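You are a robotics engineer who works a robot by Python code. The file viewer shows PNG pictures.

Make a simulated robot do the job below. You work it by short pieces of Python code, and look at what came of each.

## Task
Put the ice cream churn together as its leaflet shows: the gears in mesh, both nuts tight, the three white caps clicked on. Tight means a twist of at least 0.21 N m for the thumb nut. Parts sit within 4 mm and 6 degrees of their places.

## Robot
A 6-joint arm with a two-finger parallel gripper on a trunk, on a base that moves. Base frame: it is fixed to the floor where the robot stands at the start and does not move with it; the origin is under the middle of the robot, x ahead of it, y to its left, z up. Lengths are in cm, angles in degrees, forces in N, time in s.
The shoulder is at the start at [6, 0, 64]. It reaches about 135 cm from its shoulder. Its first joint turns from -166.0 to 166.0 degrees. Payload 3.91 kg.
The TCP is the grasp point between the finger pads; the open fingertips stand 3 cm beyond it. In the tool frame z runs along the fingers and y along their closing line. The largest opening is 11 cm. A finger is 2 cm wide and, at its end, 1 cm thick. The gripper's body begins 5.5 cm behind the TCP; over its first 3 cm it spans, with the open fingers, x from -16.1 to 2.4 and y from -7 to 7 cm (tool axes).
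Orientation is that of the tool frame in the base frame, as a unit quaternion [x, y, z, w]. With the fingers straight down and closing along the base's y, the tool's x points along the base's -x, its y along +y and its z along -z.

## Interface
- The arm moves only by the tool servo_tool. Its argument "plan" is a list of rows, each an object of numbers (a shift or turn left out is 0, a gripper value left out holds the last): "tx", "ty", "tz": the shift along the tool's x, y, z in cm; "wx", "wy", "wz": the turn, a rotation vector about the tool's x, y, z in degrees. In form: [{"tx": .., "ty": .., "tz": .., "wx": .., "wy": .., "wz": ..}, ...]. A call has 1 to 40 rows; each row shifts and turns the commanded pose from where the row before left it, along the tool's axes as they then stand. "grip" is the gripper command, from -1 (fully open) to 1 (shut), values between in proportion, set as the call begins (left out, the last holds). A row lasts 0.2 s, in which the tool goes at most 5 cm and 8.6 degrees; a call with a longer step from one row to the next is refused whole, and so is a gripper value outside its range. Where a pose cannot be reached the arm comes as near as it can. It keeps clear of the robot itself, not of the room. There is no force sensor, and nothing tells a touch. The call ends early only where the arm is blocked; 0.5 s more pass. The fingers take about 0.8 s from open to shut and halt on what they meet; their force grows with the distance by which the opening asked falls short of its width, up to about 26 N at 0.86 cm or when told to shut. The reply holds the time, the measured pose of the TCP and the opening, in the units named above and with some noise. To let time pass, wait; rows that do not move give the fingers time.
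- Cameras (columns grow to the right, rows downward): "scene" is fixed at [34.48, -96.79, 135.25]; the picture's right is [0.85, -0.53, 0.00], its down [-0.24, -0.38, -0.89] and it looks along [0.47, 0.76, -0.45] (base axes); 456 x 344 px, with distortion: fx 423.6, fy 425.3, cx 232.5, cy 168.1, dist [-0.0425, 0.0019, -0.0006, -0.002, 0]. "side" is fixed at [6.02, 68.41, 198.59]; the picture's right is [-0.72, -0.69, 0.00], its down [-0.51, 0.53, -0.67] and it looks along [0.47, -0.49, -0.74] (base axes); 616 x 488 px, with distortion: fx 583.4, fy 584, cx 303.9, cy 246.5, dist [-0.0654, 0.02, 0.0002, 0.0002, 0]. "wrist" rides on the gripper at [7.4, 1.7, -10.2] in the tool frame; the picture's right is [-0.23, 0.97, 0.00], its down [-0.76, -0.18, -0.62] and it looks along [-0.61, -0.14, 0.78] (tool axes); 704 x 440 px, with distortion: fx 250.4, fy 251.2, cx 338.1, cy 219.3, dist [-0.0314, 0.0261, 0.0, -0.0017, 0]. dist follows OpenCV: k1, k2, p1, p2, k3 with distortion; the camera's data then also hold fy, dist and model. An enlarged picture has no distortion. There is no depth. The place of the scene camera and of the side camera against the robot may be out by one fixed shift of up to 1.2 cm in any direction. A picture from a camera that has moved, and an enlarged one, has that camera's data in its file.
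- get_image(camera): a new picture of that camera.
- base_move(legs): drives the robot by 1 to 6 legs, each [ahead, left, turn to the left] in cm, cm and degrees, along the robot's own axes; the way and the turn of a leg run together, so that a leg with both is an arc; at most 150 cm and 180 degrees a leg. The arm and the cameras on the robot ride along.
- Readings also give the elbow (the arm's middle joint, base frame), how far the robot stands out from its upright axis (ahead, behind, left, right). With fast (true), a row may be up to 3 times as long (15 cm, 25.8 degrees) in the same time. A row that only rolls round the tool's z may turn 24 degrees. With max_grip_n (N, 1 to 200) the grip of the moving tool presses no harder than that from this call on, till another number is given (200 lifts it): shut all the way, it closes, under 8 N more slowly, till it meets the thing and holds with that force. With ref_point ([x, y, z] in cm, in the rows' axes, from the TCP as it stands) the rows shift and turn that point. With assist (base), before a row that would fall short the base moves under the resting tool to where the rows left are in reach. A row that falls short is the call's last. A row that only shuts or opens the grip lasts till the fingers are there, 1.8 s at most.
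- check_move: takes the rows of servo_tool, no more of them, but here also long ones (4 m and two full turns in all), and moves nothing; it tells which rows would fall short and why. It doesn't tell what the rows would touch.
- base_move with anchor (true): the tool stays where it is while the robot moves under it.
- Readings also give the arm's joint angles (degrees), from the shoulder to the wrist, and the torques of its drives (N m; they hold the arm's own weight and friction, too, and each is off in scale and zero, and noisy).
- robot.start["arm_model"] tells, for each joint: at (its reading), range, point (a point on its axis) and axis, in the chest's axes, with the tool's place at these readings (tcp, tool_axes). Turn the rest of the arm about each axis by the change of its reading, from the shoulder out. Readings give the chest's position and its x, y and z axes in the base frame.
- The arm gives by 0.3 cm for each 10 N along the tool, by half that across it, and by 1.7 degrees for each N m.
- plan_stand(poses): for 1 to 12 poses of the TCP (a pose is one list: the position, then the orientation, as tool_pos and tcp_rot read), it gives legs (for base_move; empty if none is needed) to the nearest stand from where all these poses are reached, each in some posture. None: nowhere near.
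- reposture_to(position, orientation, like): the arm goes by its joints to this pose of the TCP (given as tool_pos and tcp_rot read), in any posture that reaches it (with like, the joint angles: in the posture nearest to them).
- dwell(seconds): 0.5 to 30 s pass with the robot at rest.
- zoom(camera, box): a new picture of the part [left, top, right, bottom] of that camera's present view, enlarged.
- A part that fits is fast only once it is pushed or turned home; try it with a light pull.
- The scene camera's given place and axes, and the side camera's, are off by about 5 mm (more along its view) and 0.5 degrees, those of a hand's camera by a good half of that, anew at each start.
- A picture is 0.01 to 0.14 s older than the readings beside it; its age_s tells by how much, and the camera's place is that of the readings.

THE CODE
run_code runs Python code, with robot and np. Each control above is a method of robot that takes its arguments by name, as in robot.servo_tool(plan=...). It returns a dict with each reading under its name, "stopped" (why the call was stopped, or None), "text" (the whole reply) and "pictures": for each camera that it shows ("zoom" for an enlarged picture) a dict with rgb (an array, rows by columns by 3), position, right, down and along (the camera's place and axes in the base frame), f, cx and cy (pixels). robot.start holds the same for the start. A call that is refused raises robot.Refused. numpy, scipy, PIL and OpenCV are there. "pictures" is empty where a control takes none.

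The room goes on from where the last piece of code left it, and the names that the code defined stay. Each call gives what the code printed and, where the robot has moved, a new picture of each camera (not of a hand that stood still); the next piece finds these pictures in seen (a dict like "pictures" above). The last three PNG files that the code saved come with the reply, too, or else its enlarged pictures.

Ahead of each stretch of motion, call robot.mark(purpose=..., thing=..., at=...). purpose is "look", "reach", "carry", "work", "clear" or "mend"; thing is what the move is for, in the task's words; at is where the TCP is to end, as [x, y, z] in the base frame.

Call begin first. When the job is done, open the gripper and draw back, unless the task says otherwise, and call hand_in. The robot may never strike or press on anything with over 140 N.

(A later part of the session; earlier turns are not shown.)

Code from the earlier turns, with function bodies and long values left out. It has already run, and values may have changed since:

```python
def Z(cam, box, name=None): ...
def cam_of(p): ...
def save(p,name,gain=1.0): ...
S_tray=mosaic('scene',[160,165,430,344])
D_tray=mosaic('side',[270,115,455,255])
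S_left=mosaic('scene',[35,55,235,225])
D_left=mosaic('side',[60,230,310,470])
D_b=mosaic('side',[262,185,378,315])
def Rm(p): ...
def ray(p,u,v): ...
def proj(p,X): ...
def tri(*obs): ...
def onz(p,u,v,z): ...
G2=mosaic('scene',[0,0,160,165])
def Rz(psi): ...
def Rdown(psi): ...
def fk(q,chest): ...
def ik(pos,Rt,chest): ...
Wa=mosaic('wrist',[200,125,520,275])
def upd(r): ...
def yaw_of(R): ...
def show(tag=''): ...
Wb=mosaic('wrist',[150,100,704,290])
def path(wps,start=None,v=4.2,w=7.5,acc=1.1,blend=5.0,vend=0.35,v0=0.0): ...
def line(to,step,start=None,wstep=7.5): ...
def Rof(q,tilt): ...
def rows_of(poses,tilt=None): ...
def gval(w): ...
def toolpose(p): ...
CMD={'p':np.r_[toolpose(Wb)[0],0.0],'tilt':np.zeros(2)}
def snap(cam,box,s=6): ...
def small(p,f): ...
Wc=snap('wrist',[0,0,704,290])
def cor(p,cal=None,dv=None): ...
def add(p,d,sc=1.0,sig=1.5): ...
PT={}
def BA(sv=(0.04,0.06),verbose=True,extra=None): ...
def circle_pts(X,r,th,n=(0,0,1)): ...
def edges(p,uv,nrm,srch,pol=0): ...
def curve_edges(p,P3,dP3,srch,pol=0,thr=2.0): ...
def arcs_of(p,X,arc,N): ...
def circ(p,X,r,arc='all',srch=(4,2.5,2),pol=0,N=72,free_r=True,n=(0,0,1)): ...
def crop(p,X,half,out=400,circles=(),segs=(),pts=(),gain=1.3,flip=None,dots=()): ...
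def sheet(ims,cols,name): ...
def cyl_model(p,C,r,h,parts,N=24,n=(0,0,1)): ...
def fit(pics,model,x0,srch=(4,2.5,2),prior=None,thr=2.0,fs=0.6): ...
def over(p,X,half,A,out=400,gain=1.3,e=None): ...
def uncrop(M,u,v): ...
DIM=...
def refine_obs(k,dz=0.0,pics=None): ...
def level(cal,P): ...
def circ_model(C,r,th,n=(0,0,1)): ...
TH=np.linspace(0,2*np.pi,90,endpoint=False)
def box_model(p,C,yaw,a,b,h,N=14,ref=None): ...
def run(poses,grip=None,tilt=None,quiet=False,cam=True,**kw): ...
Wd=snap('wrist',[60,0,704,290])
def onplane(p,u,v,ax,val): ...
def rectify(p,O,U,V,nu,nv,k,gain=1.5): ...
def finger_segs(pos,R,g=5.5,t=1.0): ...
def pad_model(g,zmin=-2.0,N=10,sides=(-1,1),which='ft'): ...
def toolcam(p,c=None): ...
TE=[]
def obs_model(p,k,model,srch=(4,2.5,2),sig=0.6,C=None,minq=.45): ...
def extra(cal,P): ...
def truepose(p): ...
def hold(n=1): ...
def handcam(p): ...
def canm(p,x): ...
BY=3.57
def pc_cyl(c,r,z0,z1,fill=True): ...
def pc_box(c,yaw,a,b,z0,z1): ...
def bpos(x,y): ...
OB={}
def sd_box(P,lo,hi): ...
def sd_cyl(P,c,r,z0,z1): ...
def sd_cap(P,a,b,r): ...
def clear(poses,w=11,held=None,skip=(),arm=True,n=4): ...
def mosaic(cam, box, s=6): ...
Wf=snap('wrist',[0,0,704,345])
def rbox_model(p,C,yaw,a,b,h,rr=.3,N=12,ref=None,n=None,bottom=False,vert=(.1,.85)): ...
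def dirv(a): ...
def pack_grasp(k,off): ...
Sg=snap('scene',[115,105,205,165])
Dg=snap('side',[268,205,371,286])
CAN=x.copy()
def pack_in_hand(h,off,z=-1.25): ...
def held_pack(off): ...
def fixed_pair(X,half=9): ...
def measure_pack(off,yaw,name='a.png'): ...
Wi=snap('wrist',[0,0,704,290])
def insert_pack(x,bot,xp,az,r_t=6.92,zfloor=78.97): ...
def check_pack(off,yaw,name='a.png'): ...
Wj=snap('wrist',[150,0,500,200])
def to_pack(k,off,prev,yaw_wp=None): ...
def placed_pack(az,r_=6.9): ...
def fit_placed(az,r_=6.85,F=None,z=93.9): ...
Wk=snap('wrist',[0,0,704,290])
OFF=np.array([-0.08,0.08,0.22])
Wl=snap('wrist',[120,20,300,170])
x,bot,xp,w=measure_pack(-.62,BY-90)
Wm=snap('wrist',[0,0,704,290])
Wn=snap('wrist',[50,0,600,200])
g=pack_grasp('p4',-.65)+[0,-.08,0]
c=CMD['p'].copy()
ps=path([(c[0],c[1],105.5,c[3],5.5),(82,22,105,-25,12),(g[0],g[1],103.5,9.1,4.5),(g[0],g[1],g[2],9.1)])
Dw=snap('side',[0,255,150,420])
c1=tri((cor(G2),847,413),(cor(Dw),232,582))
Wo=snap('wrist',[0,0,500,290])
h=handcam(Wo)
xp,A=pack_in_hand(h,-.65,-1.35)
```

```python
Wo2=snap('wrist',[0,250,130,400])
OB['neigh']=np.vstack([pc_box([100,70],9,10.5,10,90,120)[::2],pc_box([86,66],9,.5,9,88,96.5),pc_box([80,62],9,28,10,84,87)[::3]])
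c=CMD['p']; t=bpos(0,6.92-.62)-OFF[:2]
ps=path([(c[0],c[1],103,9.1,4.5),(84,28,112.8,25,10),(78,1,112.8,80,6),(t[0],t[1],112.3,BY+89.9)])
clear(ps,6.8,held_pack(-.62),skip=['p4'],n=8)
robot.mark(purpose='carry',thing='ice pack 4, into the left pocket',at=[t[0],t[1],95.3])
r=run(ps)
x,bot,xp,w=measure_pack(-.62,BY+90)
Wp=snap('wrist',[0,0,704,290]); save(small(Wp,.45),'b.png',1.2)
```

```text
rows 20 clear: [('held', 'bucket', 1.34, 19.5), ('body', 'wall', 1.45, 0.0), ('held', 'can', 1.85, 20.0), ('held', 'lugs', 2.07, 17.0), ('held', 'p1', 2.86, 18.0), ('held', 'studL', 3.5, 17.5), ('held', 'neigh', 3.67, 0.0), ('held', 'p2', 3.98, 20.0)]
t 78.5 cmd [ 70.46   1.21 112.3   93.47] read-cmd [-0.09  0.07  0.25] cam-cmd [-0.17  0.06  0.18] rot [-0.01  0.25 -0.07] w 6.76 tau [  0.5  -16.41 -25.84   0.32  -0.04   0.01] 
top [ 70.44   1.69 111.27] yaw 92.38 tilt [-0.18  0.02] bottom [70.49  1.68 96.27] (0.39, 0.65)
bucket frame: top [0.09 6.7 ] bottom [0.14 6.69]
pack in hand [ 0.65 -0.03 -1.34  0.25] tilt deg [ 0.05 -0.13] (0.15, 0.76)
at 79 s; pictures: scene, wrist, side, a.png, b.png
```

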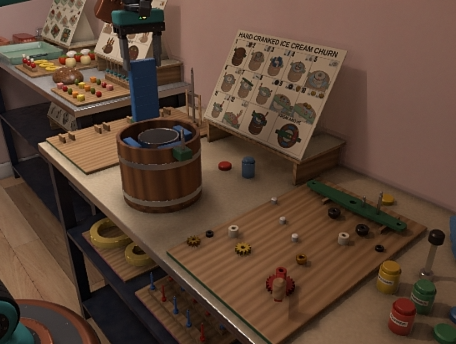

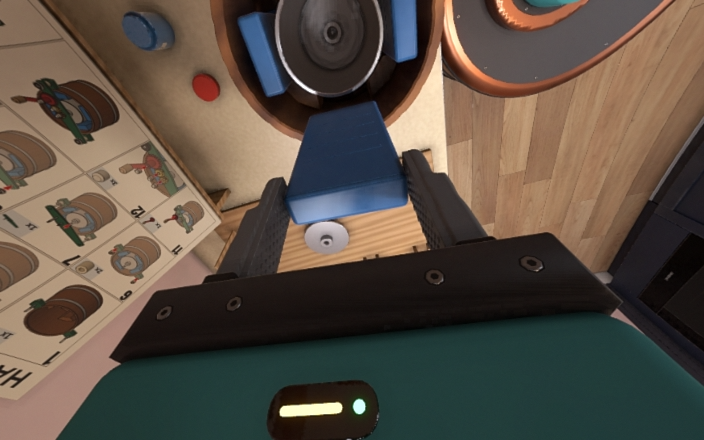

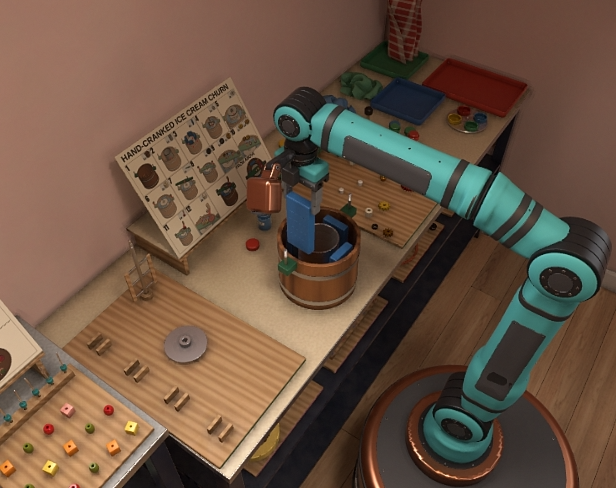

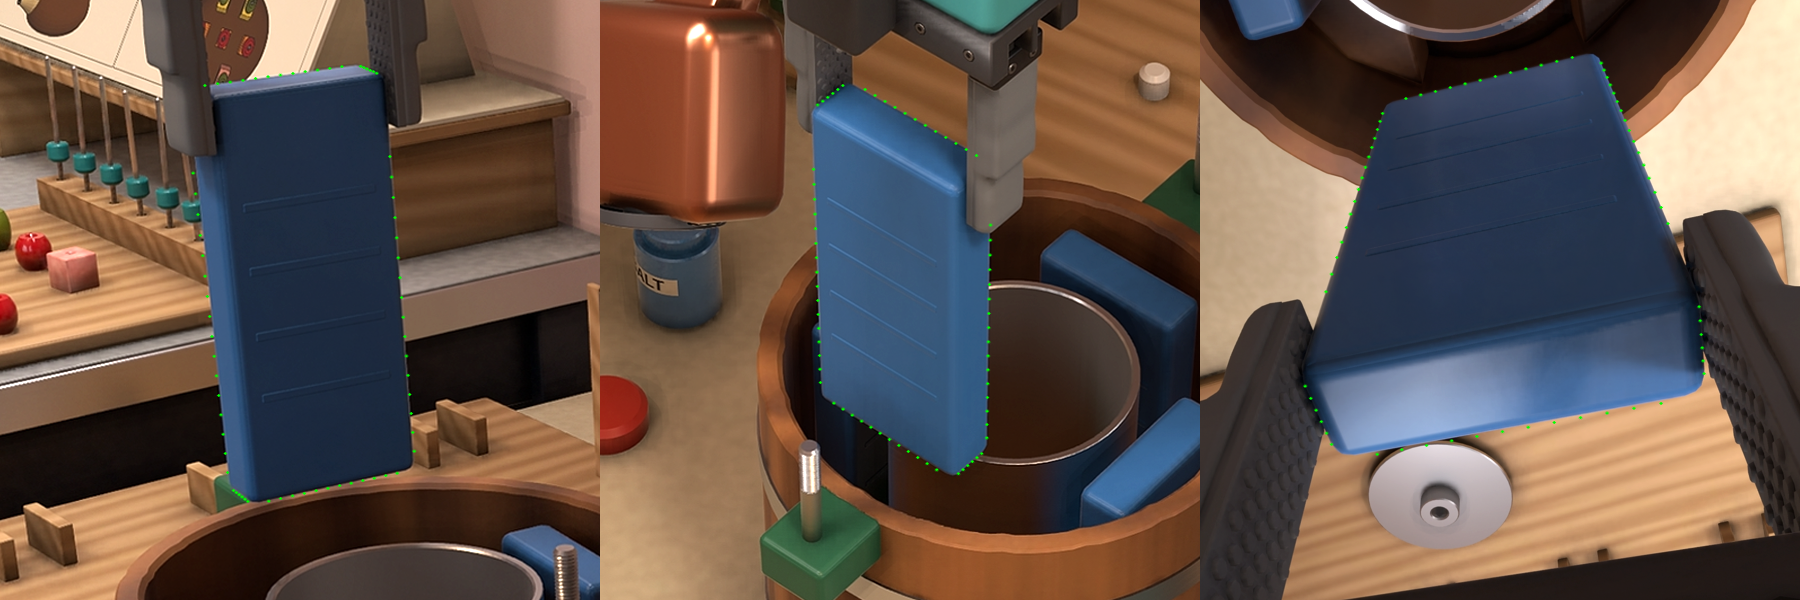

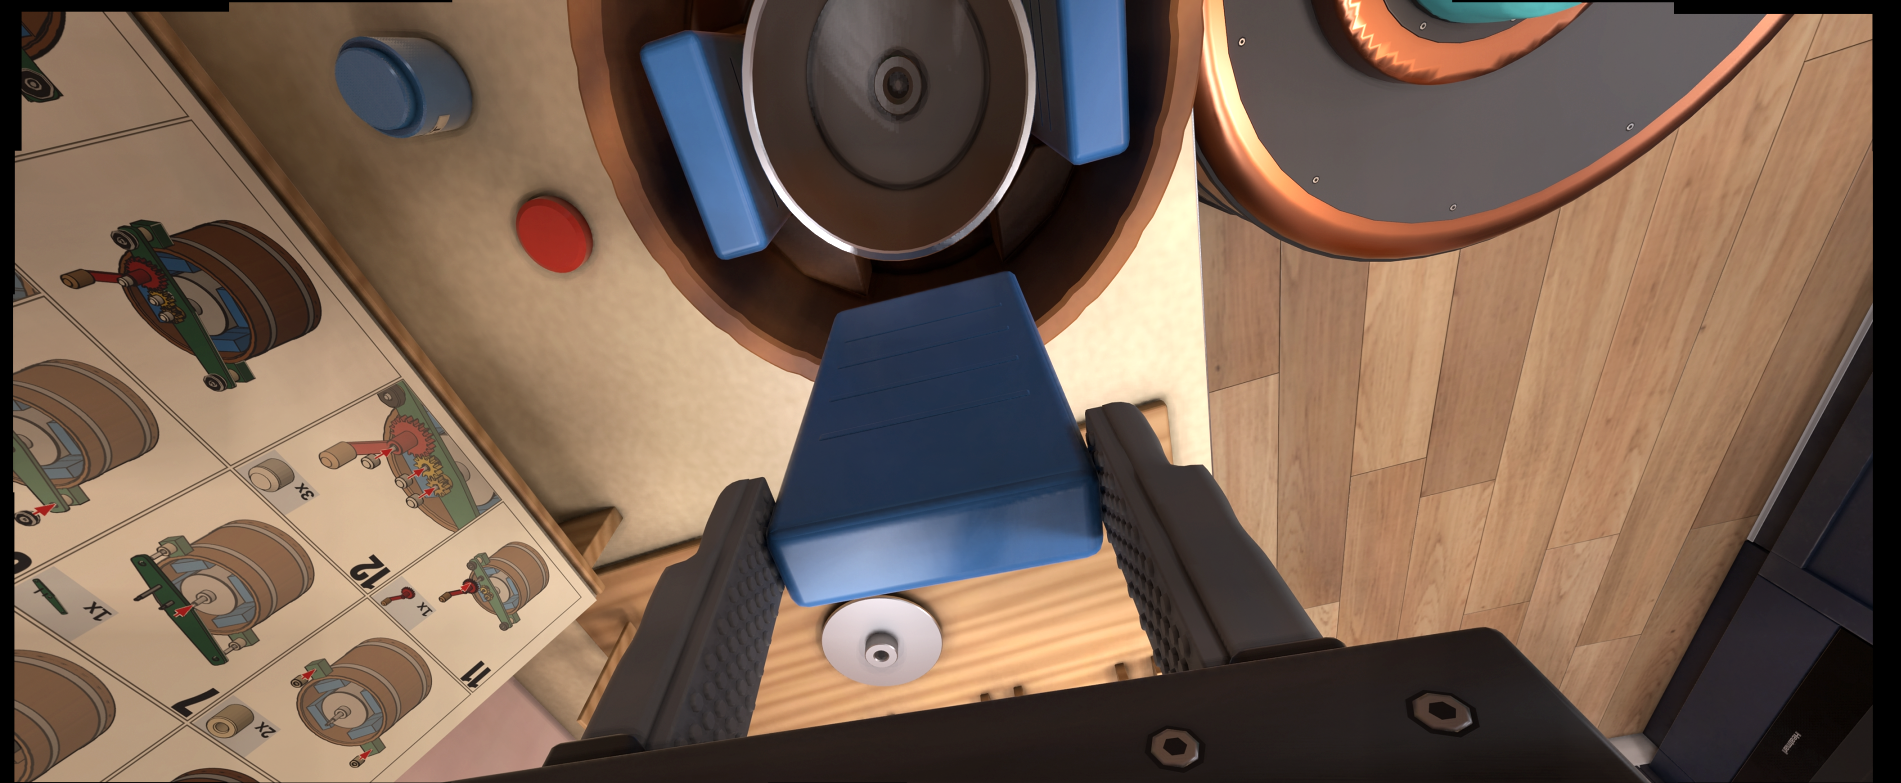

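```python
ps=insert_pack(x,bot+[-.11,0,0],xp,BY+90,r_t=6.9,zfloor=78.97); clear(ps,7.65,held_pack(-.52),skip=['p4'])
r=run(ps)
check_pack(-.52,BY+90)
Wq=snap('wrist',[50,0,600,200])
ims=[crop(cor(p),PT['dash']-[0,0,1.5],2.5,600) for p in (S_left,D_left,Wi,Wo2)]
ims+=[crop(cor(p),PT['dash']-[0,0,19],5,600) for p in (S_left,D_left,Wj if 0 else Wi,Wo)]
sheet(ims,4,'b.png')
```

```text
shift [-0.04  0.2 ] dz -17.299331716156985
rows 14 clear: [('finger', 'bucket', -0.06, 13.0), ('held', 'bucket', 0.43, 2.0), ('held', 'can', 0.82, 1.5), ('finger', 'can', 1.56, 13.5)]
t 82.2 cmd [70.42  1.41 95.   93.47] read-cmd [-0.02 -0.03  0.4 ] cam-cmd [-0.19  0.18  0.31] rot [ 0.05  0.2  -0.17] w 6.76 tau [ -0.52 -15.47 -25.26   0.26  -0.09  -0.01] 
in hand [ 0.63 -0.02 -1.4   0.11] (0.13, 0.66)
at 82 s; pictures: scene, wrist, side, a.png
```

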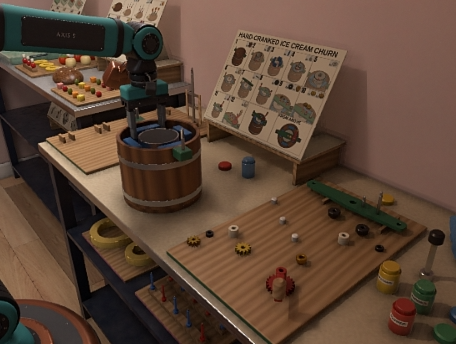

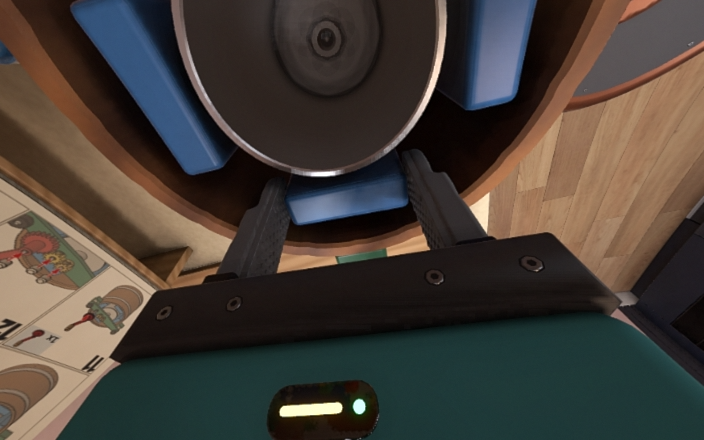

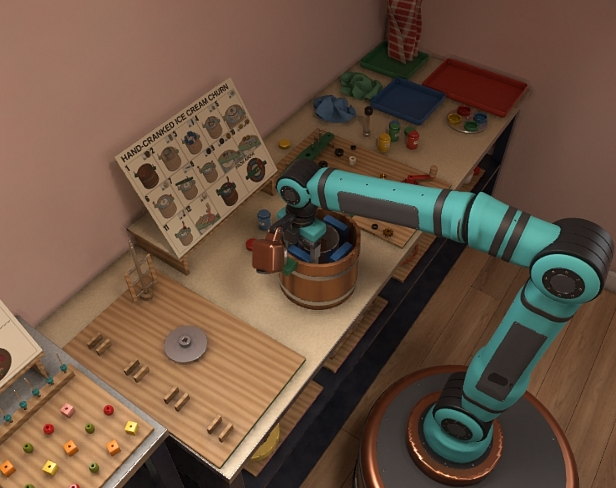

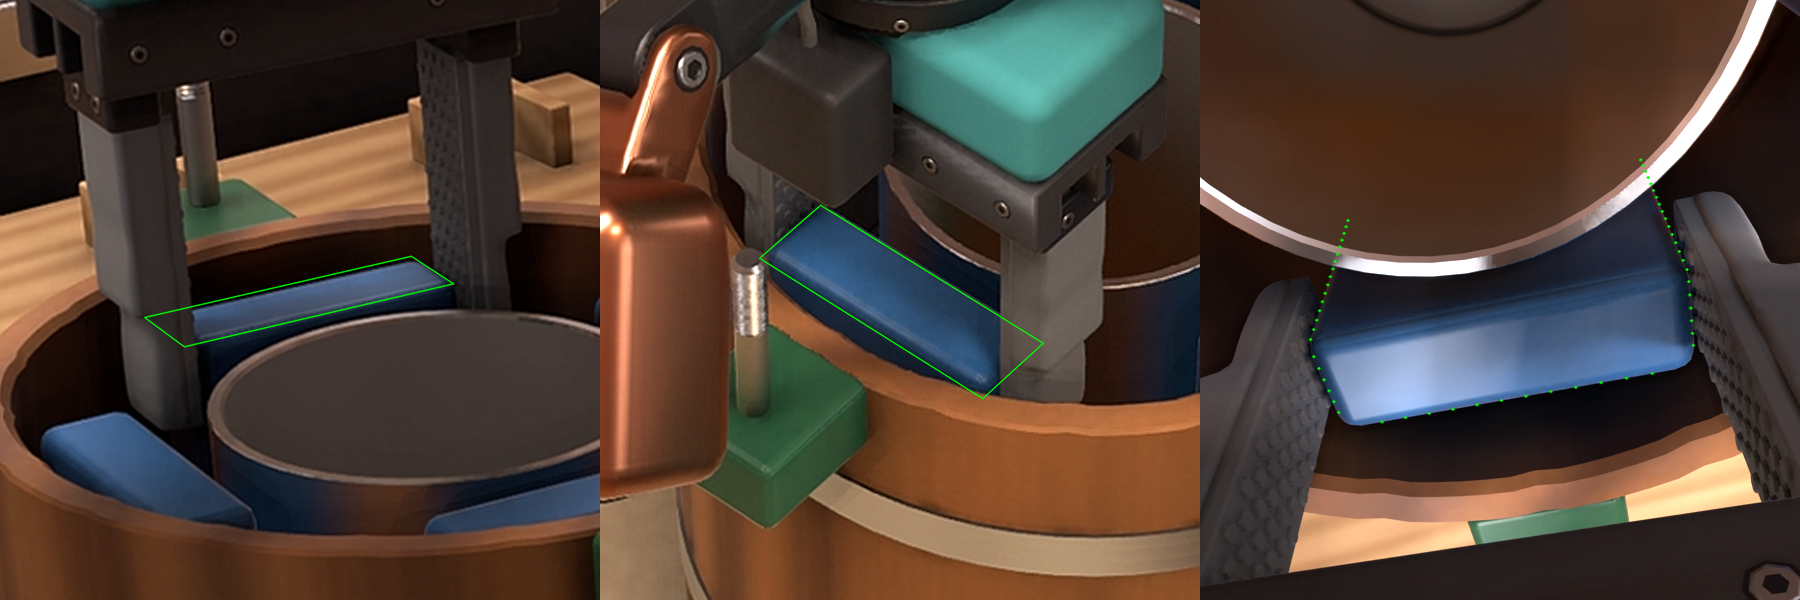

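View /workdir/runs/start0/b.png

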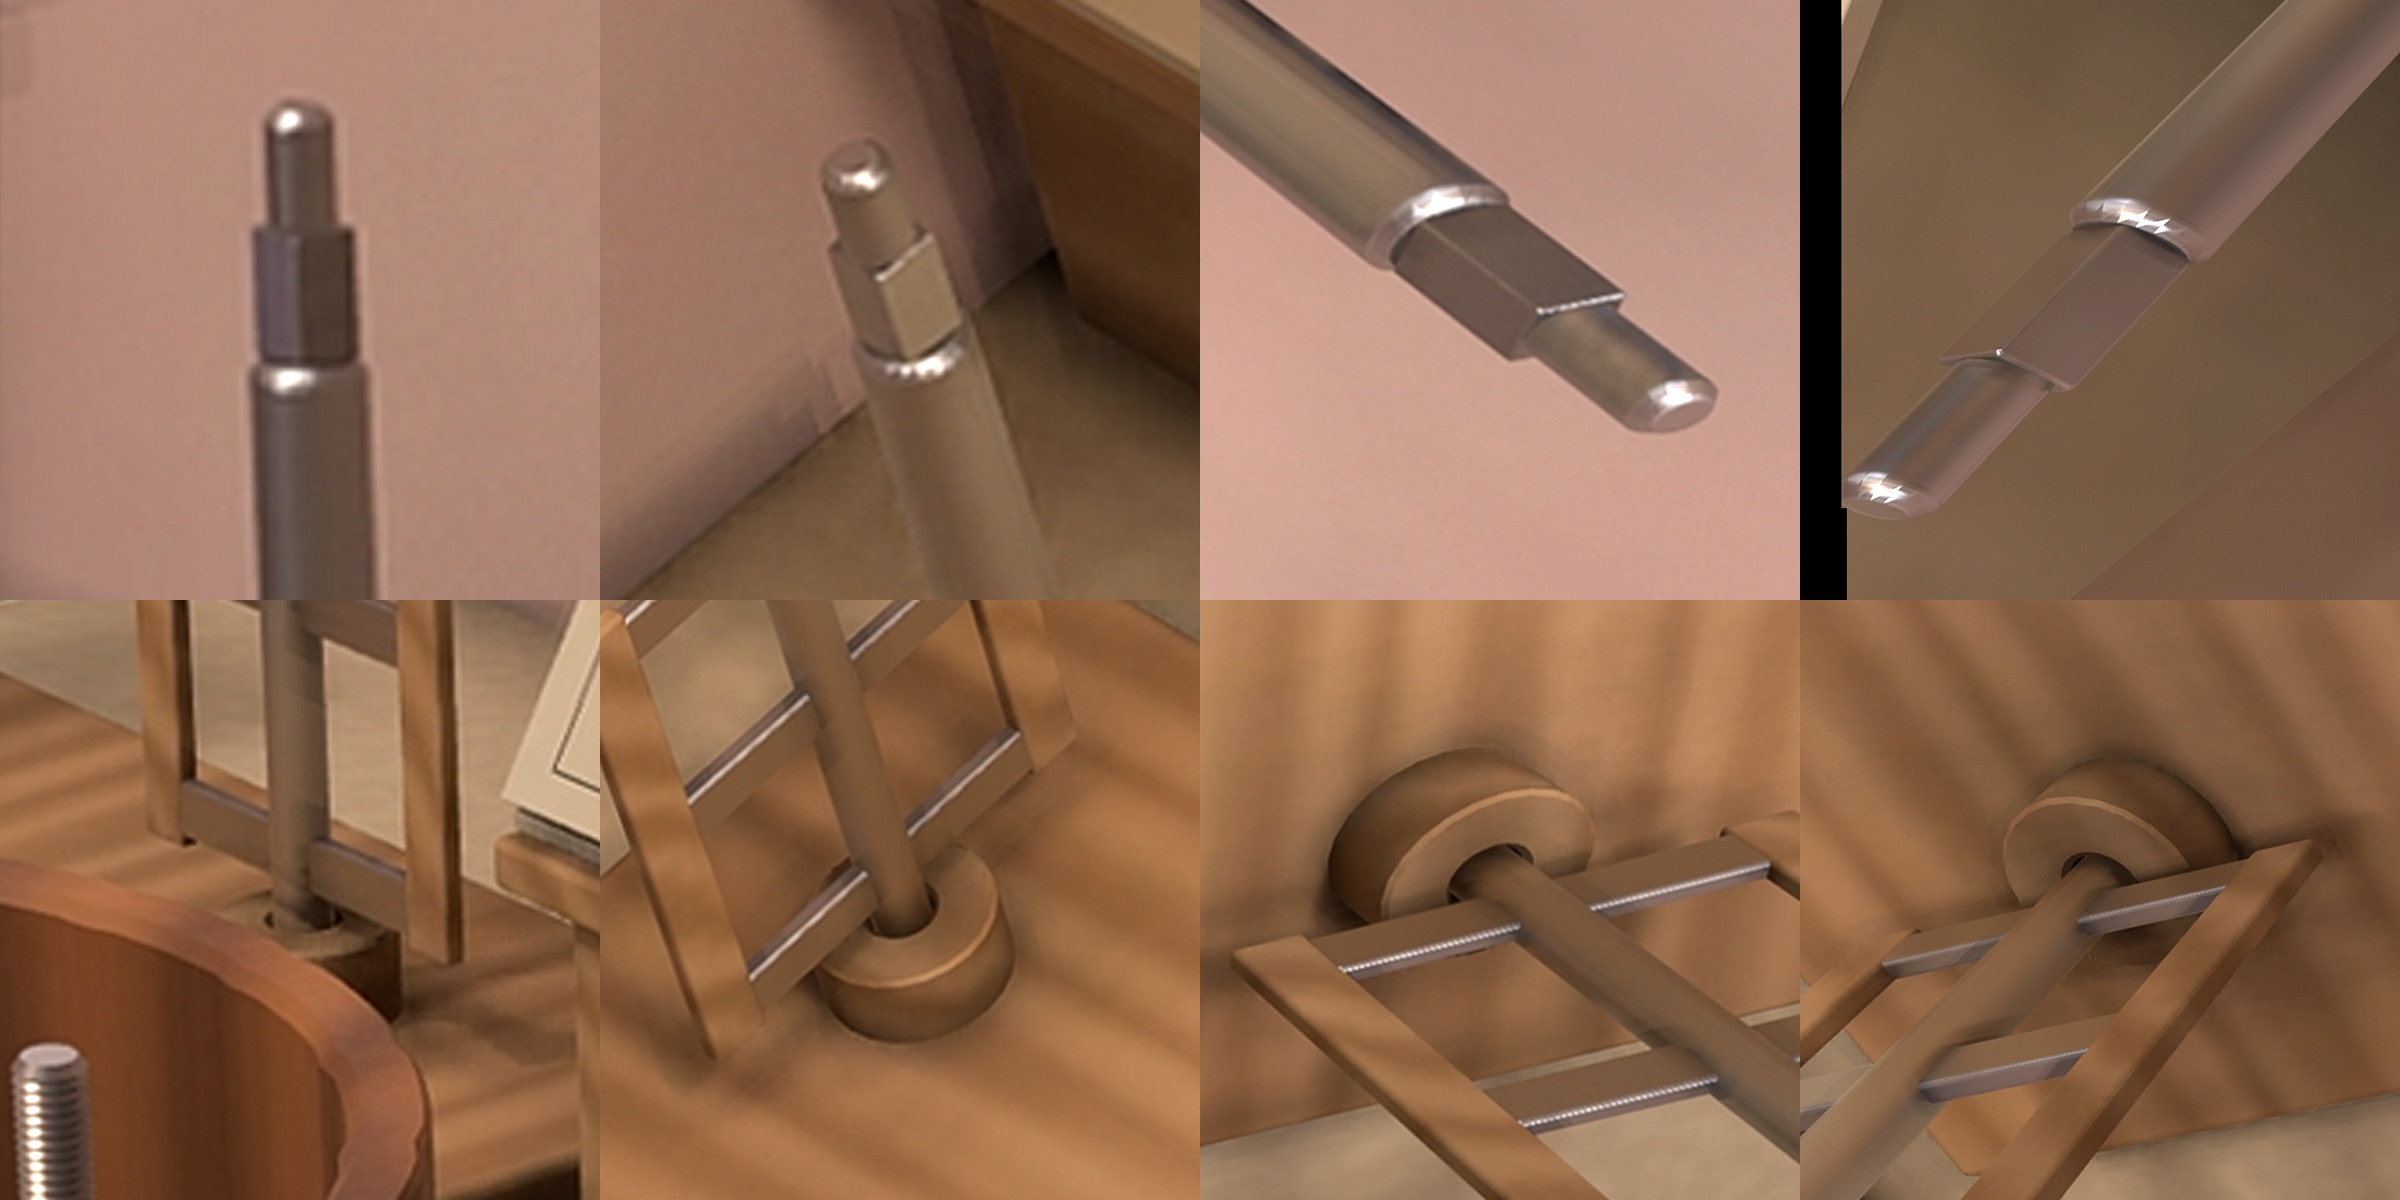

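```python
PT['canb']=CAN.copy(); PT['sock']=np.r_[CAN[:2],80.5]
def stud_model(p,C): return cyl_model(p,C-[0,0,.1],.395,4.7,'s',36)
def stud_top(p,C): 
    a=stud_model(p,C); v=np.array(p['position'])-C; a0=np.arctan2(v[1],v[0]); b=circ_model(C,.29,a0+np.pi+np.radians(np.linspace(-45,45,12)))
    return tuple(np.vstack([u,w]) for u,w in zip(a,b))
def far_arc(p,C,r,span=80,N=30):
    v=np.array(p['position'])-C; a0=np.arctan2(v[1],v[0]); return circ_model(C,r,a0+np.pi+np.radians(np.linspace(-span,span,N)))
LM={k:(lambda p,C,k=k:cyl_model(p,C,*DIM[k],'tsb')) for k in DIM}
LM.update(lid=lambda p,C:far_arc(p,C,1.31),studL=stud_top,studR=stud_top,canb=lambda p,C:circ_model(C,4.98,TH),sock=lambda p,C:circ_model(C,1.15,TH),
          bush=lambda p,C:far_arc(p,C,1.05),crank=lambda p,C:far_arc(p,C,.97))
def inview(q,X,m=25):
    c=(X-q['position'])@Rm(q)[2]
    if c<3: return False
    u,v=proj(q,X); H,W=q['rgb'].shape[:2]; return m<u<W-m and m<v<H-m
def auto(p,names,srch=(9,4,2),minq=.6,show=None):
    q=cor(p); got={}
    for k in names:
        if not inview(q,PT[k]): continue
        C=PT[k]
        try: x=fit([q],lambda p,x:LM[k](p,np.r_[x,C[2]]),C[:2],srch=srch)
        except Exception as e: continue
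        if fit.q[1]>=minq and np.linalg.norm(x-C[:2])<.45:
            add(p,{k:proj(q,np.r_[x,C[2]])},sig=.8); got[k]=(np.round(x-C[:2],2).tolist(),fit.q[1])
        if show is not None: show.append(over(q,C,2.2 if k!='canb' else 6,LM[k](q,np.r_[x,C[2]])[0],240))
    return got
Fc=[Sg,Dg]
for nm,p,ns in [('Sg',Sg,['canb','studR']),('Dg',Dg,['canb']),('S_left',S_left,['studL','studR']),('D_b',D_b,['studL','studR']),('S_tray',S_tray,['bush','crank']),('D_tray',D_tray,['bush','crank']),
    ('Wa',Wa,['bush','crank']),('Wb',Wb,['bush','crank','studR']),('Wc',Wc,['bush','crank','studL']),('Wf',Wf,['spB','wB','bush','cap3']),
    ('Wi',Wi,list(DIM)+['lid','studR','bush','crank','sock','canb']),('Wk',Wk,list(DIM)+['lid','studL','bush','crank']),('Wj',Wj,['sock','canb']),
    ('Wl',Wl,['lid']),('Wm',Wm,['sock','canb','cap1','bush']),('Wn',Wn,['sock','canb']),('Wp',Wp,['sock','canb','lid']),('Wq',Wq,['sock','canb'])]:
    print(nm,auto(p,ns,srch=(9,4,2) if p['cam']=='wrist' and nm not in('Wa','Wb','Wc') else (4,2,2),minq=.45 if 'canb' in ns else .6))
```

```text
Sg {'canb': ([0.0, -0.01], 0.87), 'studR': ([0.07, 0.06], 0.98)}
Dg {'canb': ([-0.03, 0.02], 0.76)}
S_left {'studL': ([0.06, 0.19], 0.88), 'studR': ([0.07, 0.07], 0.75)}
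D_b {'studL': ([0.05, -0.06], 0.65)}
S_tray {'bush': ([0.04, 0.02], 0.83), 'crank': ([0.02, -0.02], 0.9)}
D_tray {'bush': ([0.03, -0.1], 0.97), 'crank': ([-0.01, -0.01], 0.83)}
Wa {'bush': ([0.11, -0.08], 0.9), 'crank': ([0.03, -0.04], 0.97)}
Wb {'bush': ([0.05, -0.02], 0.83), 'crank': ([0.01, 0.01], 0.77), 'studR': ([0.05, 0.04], 0.85)}
Wc {'bush': ([0.01, -0.11], 0.97), 'crank': ([-0.02, -0.01], 0.73), 'studL': ([0.03, 0.01], 0.81)}
Wf {'spB': ([-0.03, -0.1], 0.69), 'wB': ([-0.02, -0.1], 0.72), 'bush': ([0.01, -0.3], 0.93)}
Wi {'spA': ([-0.24, 0.09], 0.82), 'spB': ([-0.3, 0.16], 0.82), 'wB': ([-0.31, 0.19], 0.89), 'cap1': ([-0.3, 0.11], 0.86), 'cap2': ([-0.29, 0.15], 0.83), 'cap3': ([-0.27, 0.16], 0.76), 'lid': ([-0.29, -0.01], 1.0), 'bush': ([-0.26, 0.02], 0.8), 'crank': ([-0.26, 0.09], 0.93), 'sock': ([-0.21, 0.07], 0.93)}
Wk {'spA': ([-0.08, -0.08], 0.85), 'spB': ([0.02, -0.13], 0.93), 'wA': ([-0.1, -0.07], 0.82), 'wB': ([0.06, -0.15], 0.97), 'cap2': ([-0.04, -0.05], 0.86), 'cap3': ([-0.03, -0.08], 0.83), 'lid': ([-0.2, 0.14], 0.97), 'bush': ([0.01, -0.27], 0.93), 'crank': ([-0.05, -0.23], 0.9)}
Wj {'sock': ([-0.12, 0.02], 0.91)}
Wl {}
Wm {'sock': ([-0.1, -0.06], 0.92), 'canb': ([-0.13, -0.07], 0.59), 'cap1': ([-0.14, -0.13], 0.93)}
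Wn {}
Wp {'lid': ([-0.36, 0.09], 0.97)}
Wq {}
at 82 s; pictures: none, as the robot has not moved
```

```python
for nm,p in [('Wj',Wj),('Wn',Wn),('Wq',Wq),('Wp',Wp),('Wi',Wi)]:
    print(nm,auto(p,['sock','canb'],srch=(25,12,5,2),minq=.4))
print(auto(Wl,['lid'],srch=(25,12,5,2)))
def extra(cal,P):
    r=[level(cal,P)]
    for w,A_,e,nr in TE:
        r.append(((proj(toolcam(w,cal['wrist']),A_)-e)*nr).sum(1)/(2.0*np.sqrt(len(A_)/8)*np.sqrt(len(TE)/2)))
    r.append([((P['canc'][2]-15.0)-(P['spA'][2]-1.8))/.05])
    c=(P['studL']+P['studR'])/2
    r.append((P['ring']-c)[:2]/.03); r.append((P['rim']-c)[:2]/.05); r.append((P['sock']-P['canb'])[:2]/.02); r.append([(P['sock'][2]-P['canb'][2]+13.45)/.2])
    return np.concatenate(r)
s=BA(sv=(.07,.13),extra=extra)
for k in PT: print(k,PT[k],end='; ')
print()
for nm in 'Wc Wd Wf Wi Wj Wk Wl Wm Wn Wp Wq'.split():
    w=globals()[nm]; pos,R=truepose(w); cm=w.get('cmd',np.array([65.5,-4.5,115,0]))
    print(nm,cm,pos-cm[:3],(R*Rdown(cm[3]).inv()).as_rotvec(degrees=True))
print(toolcam(Wd)['position'])
```

```text
Wj {'sock': ([-0.12, 0.02], 0.9)}
Wn {'sock': ([-0.26, -0.16], 0.77)}
Wq {}
Wp {'sock': ([-0.34, 0.13], 0.84), 'canb': ([-0.32, 0.13], 0.48)}
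Wi {'sock': ([-0.21, 0.07], 0.93), 'canb': ([-0.22, 0.07], 0.44)}
{'lid': ([-0.31, 0.02], 0.87)}
scene [ 0.17  0.48  0.92 -0.47 -0.02 -0.14] +- [0.13 0.12 0.13 0.07 0.07 0.05]
side [ 0.12  0.55  0.65 -0.06  0.11  0.2 ] +- [0.18 0.14 0.18 0.05 0.07 0.06]
wrist [-0.24  0.04  0.34 -0.27 -0.2  -0.33] +- [0.02 0.02 0.01 0.06 0.07 0.05]
view 0.0 [ 0.02  0.01 -0.01  0.03 -0.    0.04]
view 1.9 [-0.04 -0.03  0.   -0.    0.04  0.03]
view 6.1 [-0.12  0.05  0.07  0.05  0.04 -0.02]
view 9.8 [-0.09 -0.03 -0.03 -0.06  0.08 -0.07]
view 17.9 [-0.04  0.01  0.   -0.    0.01 -0.04]
view 32.0 [ 0.02 -0.03  0.07 -0.03 -0.09 -0.02]
view 35.8 [-0.01  0.   -0.    0.    0.01 -0.  ]
view 47.8 [ 0.06 -0.03 -0.12  0.02  0.01 -0.08]
view 58.1 [ 0.03 -0.02  0.02 -0.04 -0.05  0.02]
view 63.4 [-0.01  0.07 -0.02 -0.01  0.06  0.04]
view 66.6 [ 0.06  0.1  -0.01  0.14 -0.09 -0.  ]
view 78.5 [ 0.07 -0.09  0.01 -0.   -0.14  0.03]
scene 18 rms 0.47 []
side 18 rms 0.55 []
side 9 rms 1.16 []
side 4 rms 0.97 []
scene 10 rms 0.91 []
wrist 6 rms 0.44 []
wrist 12 rms 1.20 []
wrist 14 rms 1.23 []
wrist 2 rms 0.24 []
scene 2 rms 0.25 []
side 1 rms 0.26 []
wrist 3 rms 0.31 []
wrist 11 rms 0.26 []
wrist 9 rms 0.16 []
wrist 3 rms 0.36 []
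wrist 3 rms 0.24 []
wrist 1 rms 0.01 []
wrist 1 rms 0.15 []
wrist 1 rms 0.08 []
bh0 [105.54 -38.24  80.94]; bh1 [103.78 -26.14  80.93]; bh2 [107.34 -50.31  80.94]; bush [ 82.02 -47.03  80.51]; canc [62.18 31.31 93.99]; cap1 [ 91.15 -25.97  80.15]; cap2 [ 87.64 -33.92  80.15]; cap3 [ 85.81 -40.52  80.15]; crank [ 74.31 -50.24  82.93]; dash [97.86 30.02 99.89]; grd [ 74.26 -37.64  79.93]; gsq [ 66.77 -29.88  79.93]; lid [78.84 32.56 81.57]; nutA [ 99.16 -38.44  80.8 ]; nutB [ 99.67 -46.73  80.8 ]; p1 [56.66 41.03 93.78]; p2 [69.01 43.01 93.78]; p3 [81.31 45.03 93.78]; p4 [93.63 47.03 93.78]; pinL [106.58 -44.91  86.73]; pinS [105.99 -40.94  83.74]; red [91.76 -1.26 79.11]; spA [ 75.53 -32.    80.85]; spB [ 94.1  -46.7   80.85]; studL [69.85  7.16 99.8 ]; studR [ 71.4  -17.16  99.8 ]; wA [ 70.99 -29.28  79.72]; wB [ 98.71 -52.64  79.72]; ring [70.62 -5.01 80.17]; rim [70.59 -4.99 94.78]; canb [70.58 -4.88 93.98]; sock [70.59 -4.89 80.55]; 
Wc [ 65.5  -4.5 115.    0. ] [-0.09 -0.02  0.14] [0.06 0.09 0.01]
Wd [ 62.18  31.57 100.     3.6 ] [-0.1   0.09  0.14] [-0.11  0.04  0.11]
Wf [70.77 -5.03 95.05  3.5 ] [-0.12  0.04  0.14] [0.06 0.05 0.03]
Wi [ 77.04  -4.66 112.1    3.57] [-0.04  0.02  0.12] [ 0.03 -0.02  0.03]
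Wj [76.83 -4.58 95.05  3.57] [-0.23  0.07  0.15] [-0.01 -0.05 -0.05]
Wk [ 64.47  -5.45 112.3    3.57] [-0.11  0.08  0.15] [-0.02  0.12  0.15]
Wl [80.95 44.91 95.    9.1 ] [-0.11  0.17  0.23] [ 0.01  0.11 -0.08]
Wm [ 71.24 -11.37 112.2  -86.73] [-0.07  0.03  0.28] [ 0.05  0.31 -0.03]
Wn [ 71.27 -11.34  95.   -86.73] [-0.09  0.16  0.42] [0.03 0.23 0.01]
Wp [ 70.46   1.21 112.3   93.47] [-0.08 -0.03  0.2 ] [-0.01  0.12 -0.04]
Wq [70.42  1.41 95.   93.47] [-0.19  0.18  0.31] [ 0.05  0.2  -0.17]
[ 7.22  1.41 -9.96]
at 82 s; pictures: none, as the robot has not moved
```

```python
def shift_ob(d):
    for k in OB: OB[k]=OB[k]+d
shift_ob(np.array([-.16,.02,.06]))
BC=((PT['studL']+PT['studR'])/2)[:2]; BY=np.degrees(np.arctan2(*(PT['studL']-PT['studR'])[[1,0]]))-90; ZT=79.03; OFF=np.array([-.11,.06,.18])
OB['p4']=pc_box(bpos(0,6.92),BY+90,1.1,3.4,85,94)
print(BC,BY,np.linalg.norm(PT['studL']-PT['studR']),np.linalg.norm(PT['bh1']-PT['bh2']))
def rod_model(p,C,n,segs,N=10):
    """sides of coaxial cylinders; segs: (depth from, depth to, radius) below C along -n"""
    n=np.array([n[0],n[1],1.]); n/=np.linalg.norm(n); A=[];B=[];O=[]
    for d0,d1,r_ in segs:
        w=np.array(p['position'])-C; w=w-(w@n)*n; D=np.linalg.norm(w); w/=D; m=np.cross(n,w)
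        for sg in(-1,1):
            o=sg*m*np.sqrt(1-(r_/D)**2)+w*r_/D; P=C+r_*o-np.outer(np.linspace(d0,d1,N),n); A.append(P); B.append(P-n*1e-3); O.append(np.tile(o,(N,1)))
    return np.vstack(A),np.vstack(B),np.vstack(O)
DS=[(.25,1.0,.28),(2.6,7.5,.5),(9.8,12,.5),(14,17,.5)]
pics=[cor(p) for p in (S_left,D_left,Wi)]
m=lambda p,x:rod_model(p,np.r_[x[:2],99.95],x[2:4],DS)
xd=fit(pics,m,np.r_[PT['dash'][:2],0,0],srch=(7,4,2)); print('dasher top',xd[:2],'lean deg',np.degrees(xd[2:]),fit.q)
ims=[over(p,np.r_[xd[:2],90],12,m(p,xd)[0],660) for p in pics]
sheet(ims,3,'a.png')
# paddle corners
for a,b in [((908,212),(391,268)),((987,243),(523,150))]: print(tri((cor(S_left),*a),(cor(D_left),*b)))
for a,b in [((915,380),(441,432)),((992,415),(573,308))]: print(tri((cor(S_left),*a),(cor(D_left),*b)))
```

```text
[70.62 -5.  ] 3.648837721586915 24.370692943384107 24.430878784786927
dasher top [97.94 30.  ] lean deg [-0.02 -0.03] (0.43, 0.68)
(array([97.24, 33.62, 91.4 ]), [0.017, 0.017])
(array([98.55, 26.3 , 91.32]), [0.035, 0.035])
(array([97.3 , 33.93, 80.97]), [0.034, 0.034])
(array([98.47, 26.22, 81.11]), [0.055, 0.055])
at 82 s; pictures: a.png
```

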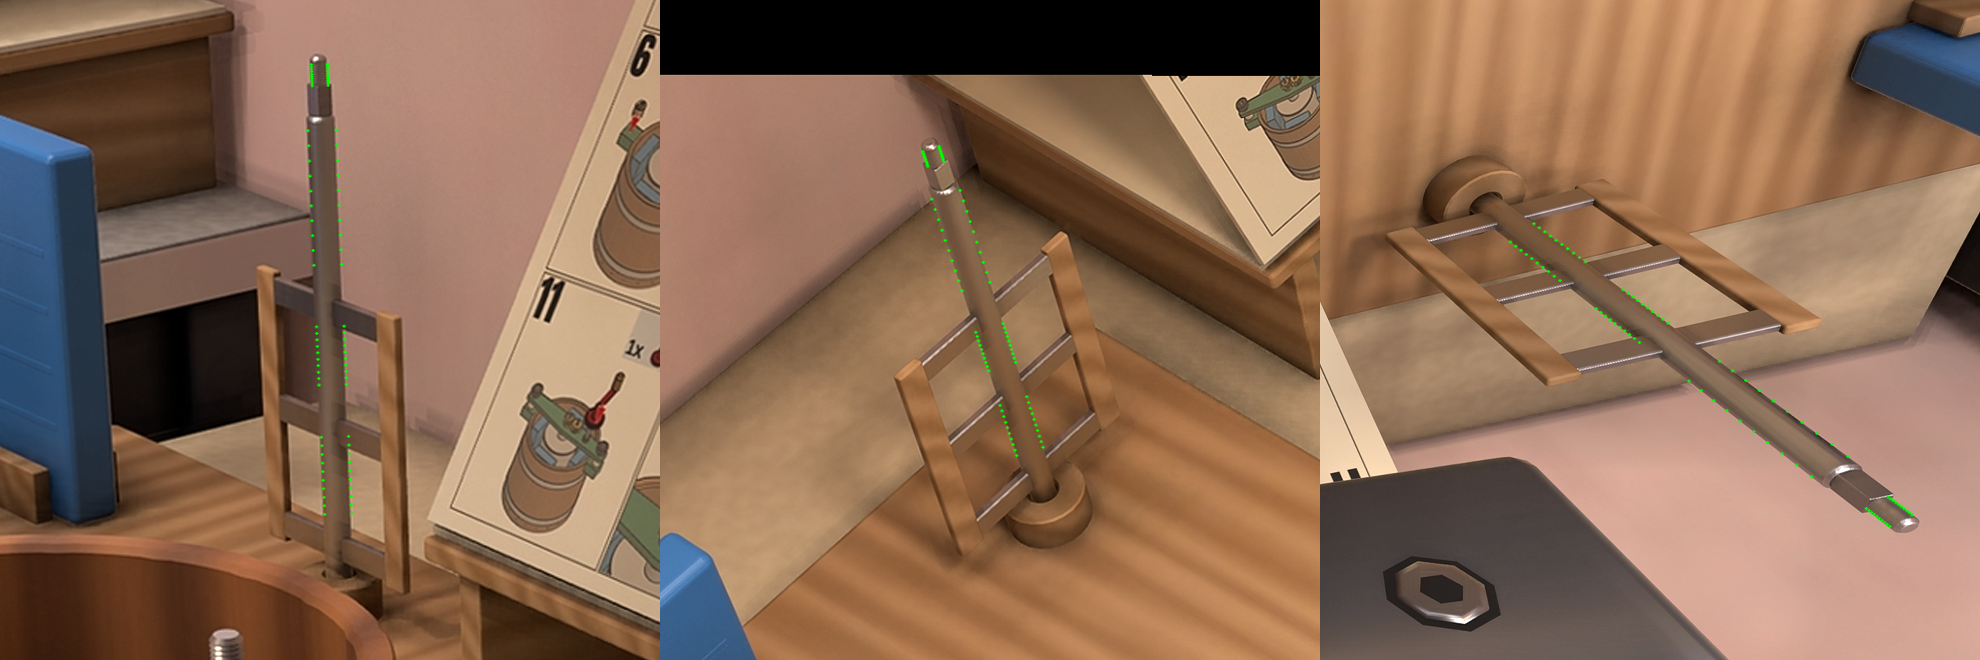

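```python
c=CMD['p'].copy(); OFFL=np.array([-.10,.15,.2])
g=np.r_[xd[:2],97.3]-OFFL
OB['dash']=np.vstack([pc_cyl(xd[:2],.5,79,100),pc_box(xd[:2],9.1,.3,4.1,81,91.4)])
ps=path([(c[0],c[1],106.5,c[3],6),(g[0],g[1],106.5,62,4),(g[0],g[1],g[2],62)])
clear(ps,7.65,n=10)
robot.mark(purpose='clear',thing='ice pack 4',at=[c[0],c[1],104])
run(hold(),grip=7.65,quiet=True)
robot.mark(purpose='reach',thing='the dasher',at=list(g+OFFL))
r=run(ps)
Wr=snap('wrist',[240,60,460,270]); h=handcam(Wr)
m=lambda p,x:rod_model(p,np.r_[x[:2],2.65],x[2:4],[(2.6,4.5,.5),(4.5,7.5,.5),(9.8,12,.5),(14,17,.5)])
x=fit([h],m,[0,0,0,0],srch=(20,8,4,2),prior=lambda y:y[2:]/.003); print(x[:2],np.degrees(x[2:]),fit.q)
save(over(h,[0,0,-4],6,m(h,x)[0],900,1.2),'a.png')
```

```text
rows 19 clear: [('finger', 'bucket', -0.07, 0.0), ('finger', 'p4', 0.22, 0.0), ('body', 'wall', 0.47, 17.0), ('finger', 'can', 1.43, 0.0), ('finger', 'p1', 1.89, 0.0), ('body', 'studL', 1.93, 0.0), ('finger', 'p2', 2.0, 0.0), ('body', 'dash', 2.6, 19.0), ('finger', 'dash', 3.19, 17.0), ('finger', 'lugs', 3.21, 0.0)]
t 87.1 cmd [98.04 29.85 97.1  62.  ] read-cmd [-0.09  0.16  0.16] cam-cmd [-0.14  0.32  0.27] rot [0.25 0.12 0.14] w 7.65 tau [ -0.46 -52.56 -24.6    0.24  -0.27  -0.02] 
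[0.18 0.04] [0.06 0.25] (0.06, 0.82)
at 87 s; pictures: scene, wrist, side, a.png
```

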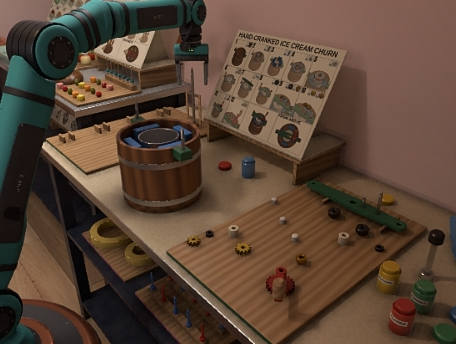

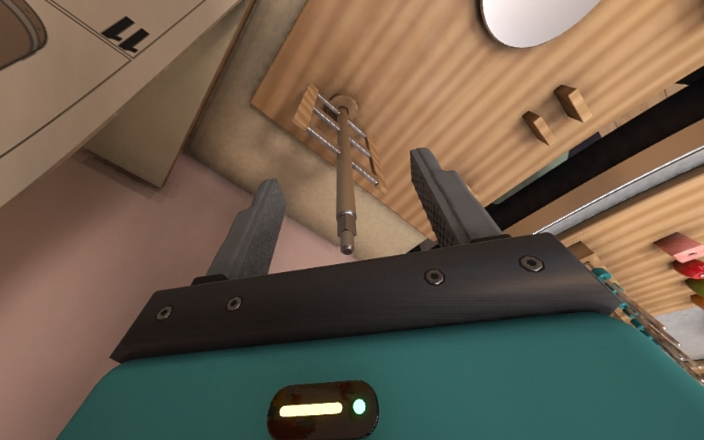

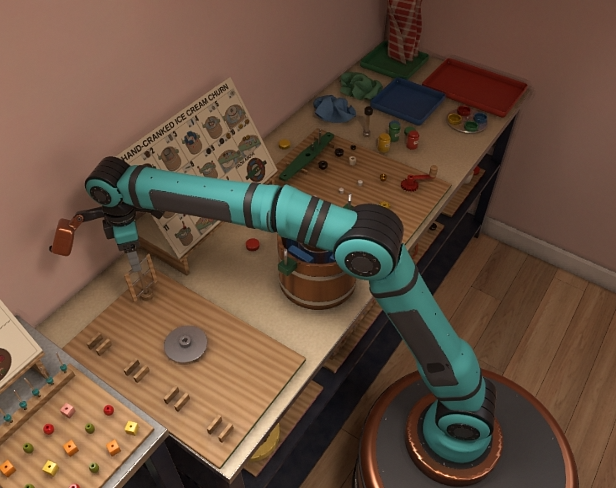

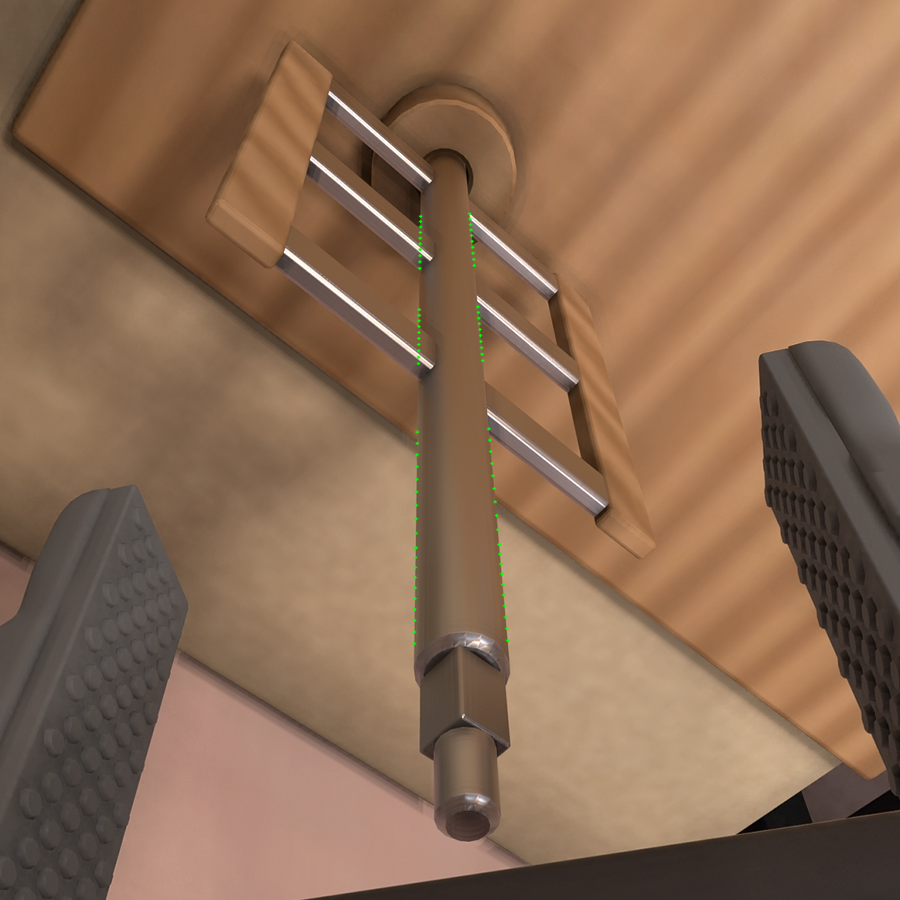

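```python
r=run(hold(),grip=0)
def held_dash(H):
    G=Rz(99.1-62).inv().apply(H); return np.minimum(sd_cyl(H,[0,0],.5,-18.3,2.7),sd_box(G,[-4.1,-.3,-16.3],[4.1,.3,-5.9]))
c=CMD['p'].copy(); t=PT['sock'][:2]-OFF[:2]-Rz(56.5).apply([.08,0,0])[:2]
ps=path([(c[0],c[1],103,62,3.5),(88,24,114.6,60,9),(t[0],t[1],114.8,56.5,2),(t[0],t[1],113.3,56.5)])
clear(ps,1.0,held_dash,skip=['dash'],n=8)
robot.mark(purpose='carry',thing='the dasher, into the socket of the can',at=[t[0],t[1],97.7])
r=run(ps)
C=CMD['p'][:3]+OFF; F=fixed_pair(C-[0,0,10],12); pics=[cor(p) for p in F]
m=lambda p,x:rod_model(p,np.r_[x[:2],C[2]+2.65],x[2:4],[(6,8,.5),(9.8,12.5,.5),(14.5,17.5,.5),(19.2,20.6,.5)])
xd=fit(pics,m,np.r_[C[:2],0,0],srch=(7,4,2)); print('top',xd[:2],'lean',np.degrees(xd[2:]),'bottom',xd[:2]-20.9*xd[2:],'socket',PT['sock'],fit.q)
Ws=snap('wrist',[240,20,460,270]); h=handcam(Ws)
sheet([over(p,C-[0,0,10],11,m(p,xd)[0],660) for p in pics]+[crop(h,[0,0,-22],8,660)],3,'a.png')
```

```text
t 88.1 cmd [98.04 29.85 97.1  62.  ] read-cmd [-0.11  0.18  0.15] cam-cmd [-0.14  0.28  0.16] rot [0.23 0.05 0.05] w 0.94 tau [ -0.48 -51.25 -24.39   0.07   0.27   0.11] 
rows 17 clear: [('body', 'wall', 0.47, 0.0), ('held', 'bucket', 1.63, 12.5), ('held', 'can', 2.14, 14.0), ('held', 'p4', 2.49, 13.5), ('held', 'p1', 3.33, 13.5), ('held', 'p3', 3.39, 17.0), ('body', 'leaflet', 3.94, 0.0), ('held', 'lugs', 4.03, 13.5)]
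t 92.0 cmd [ 70.66  -5.01 113.3   56.5 ] read-cmd [-0.01  0.15  0.28] cam-cmd [-0.05  0.12  0.21] rot [ 0.06 -0.1  -0.22] w 0.49 tau [  0.3  -15.62 -25.11   0.13   0.    -0.03] 
top [70.52 -4.48] lean [-0.35  1.42] bottom [70.65 -5.  ] socket [70.59 -4.89 80.55] (0.25, 0.12)
at 92 s; pictures: scene, wrist, side, a.png
```

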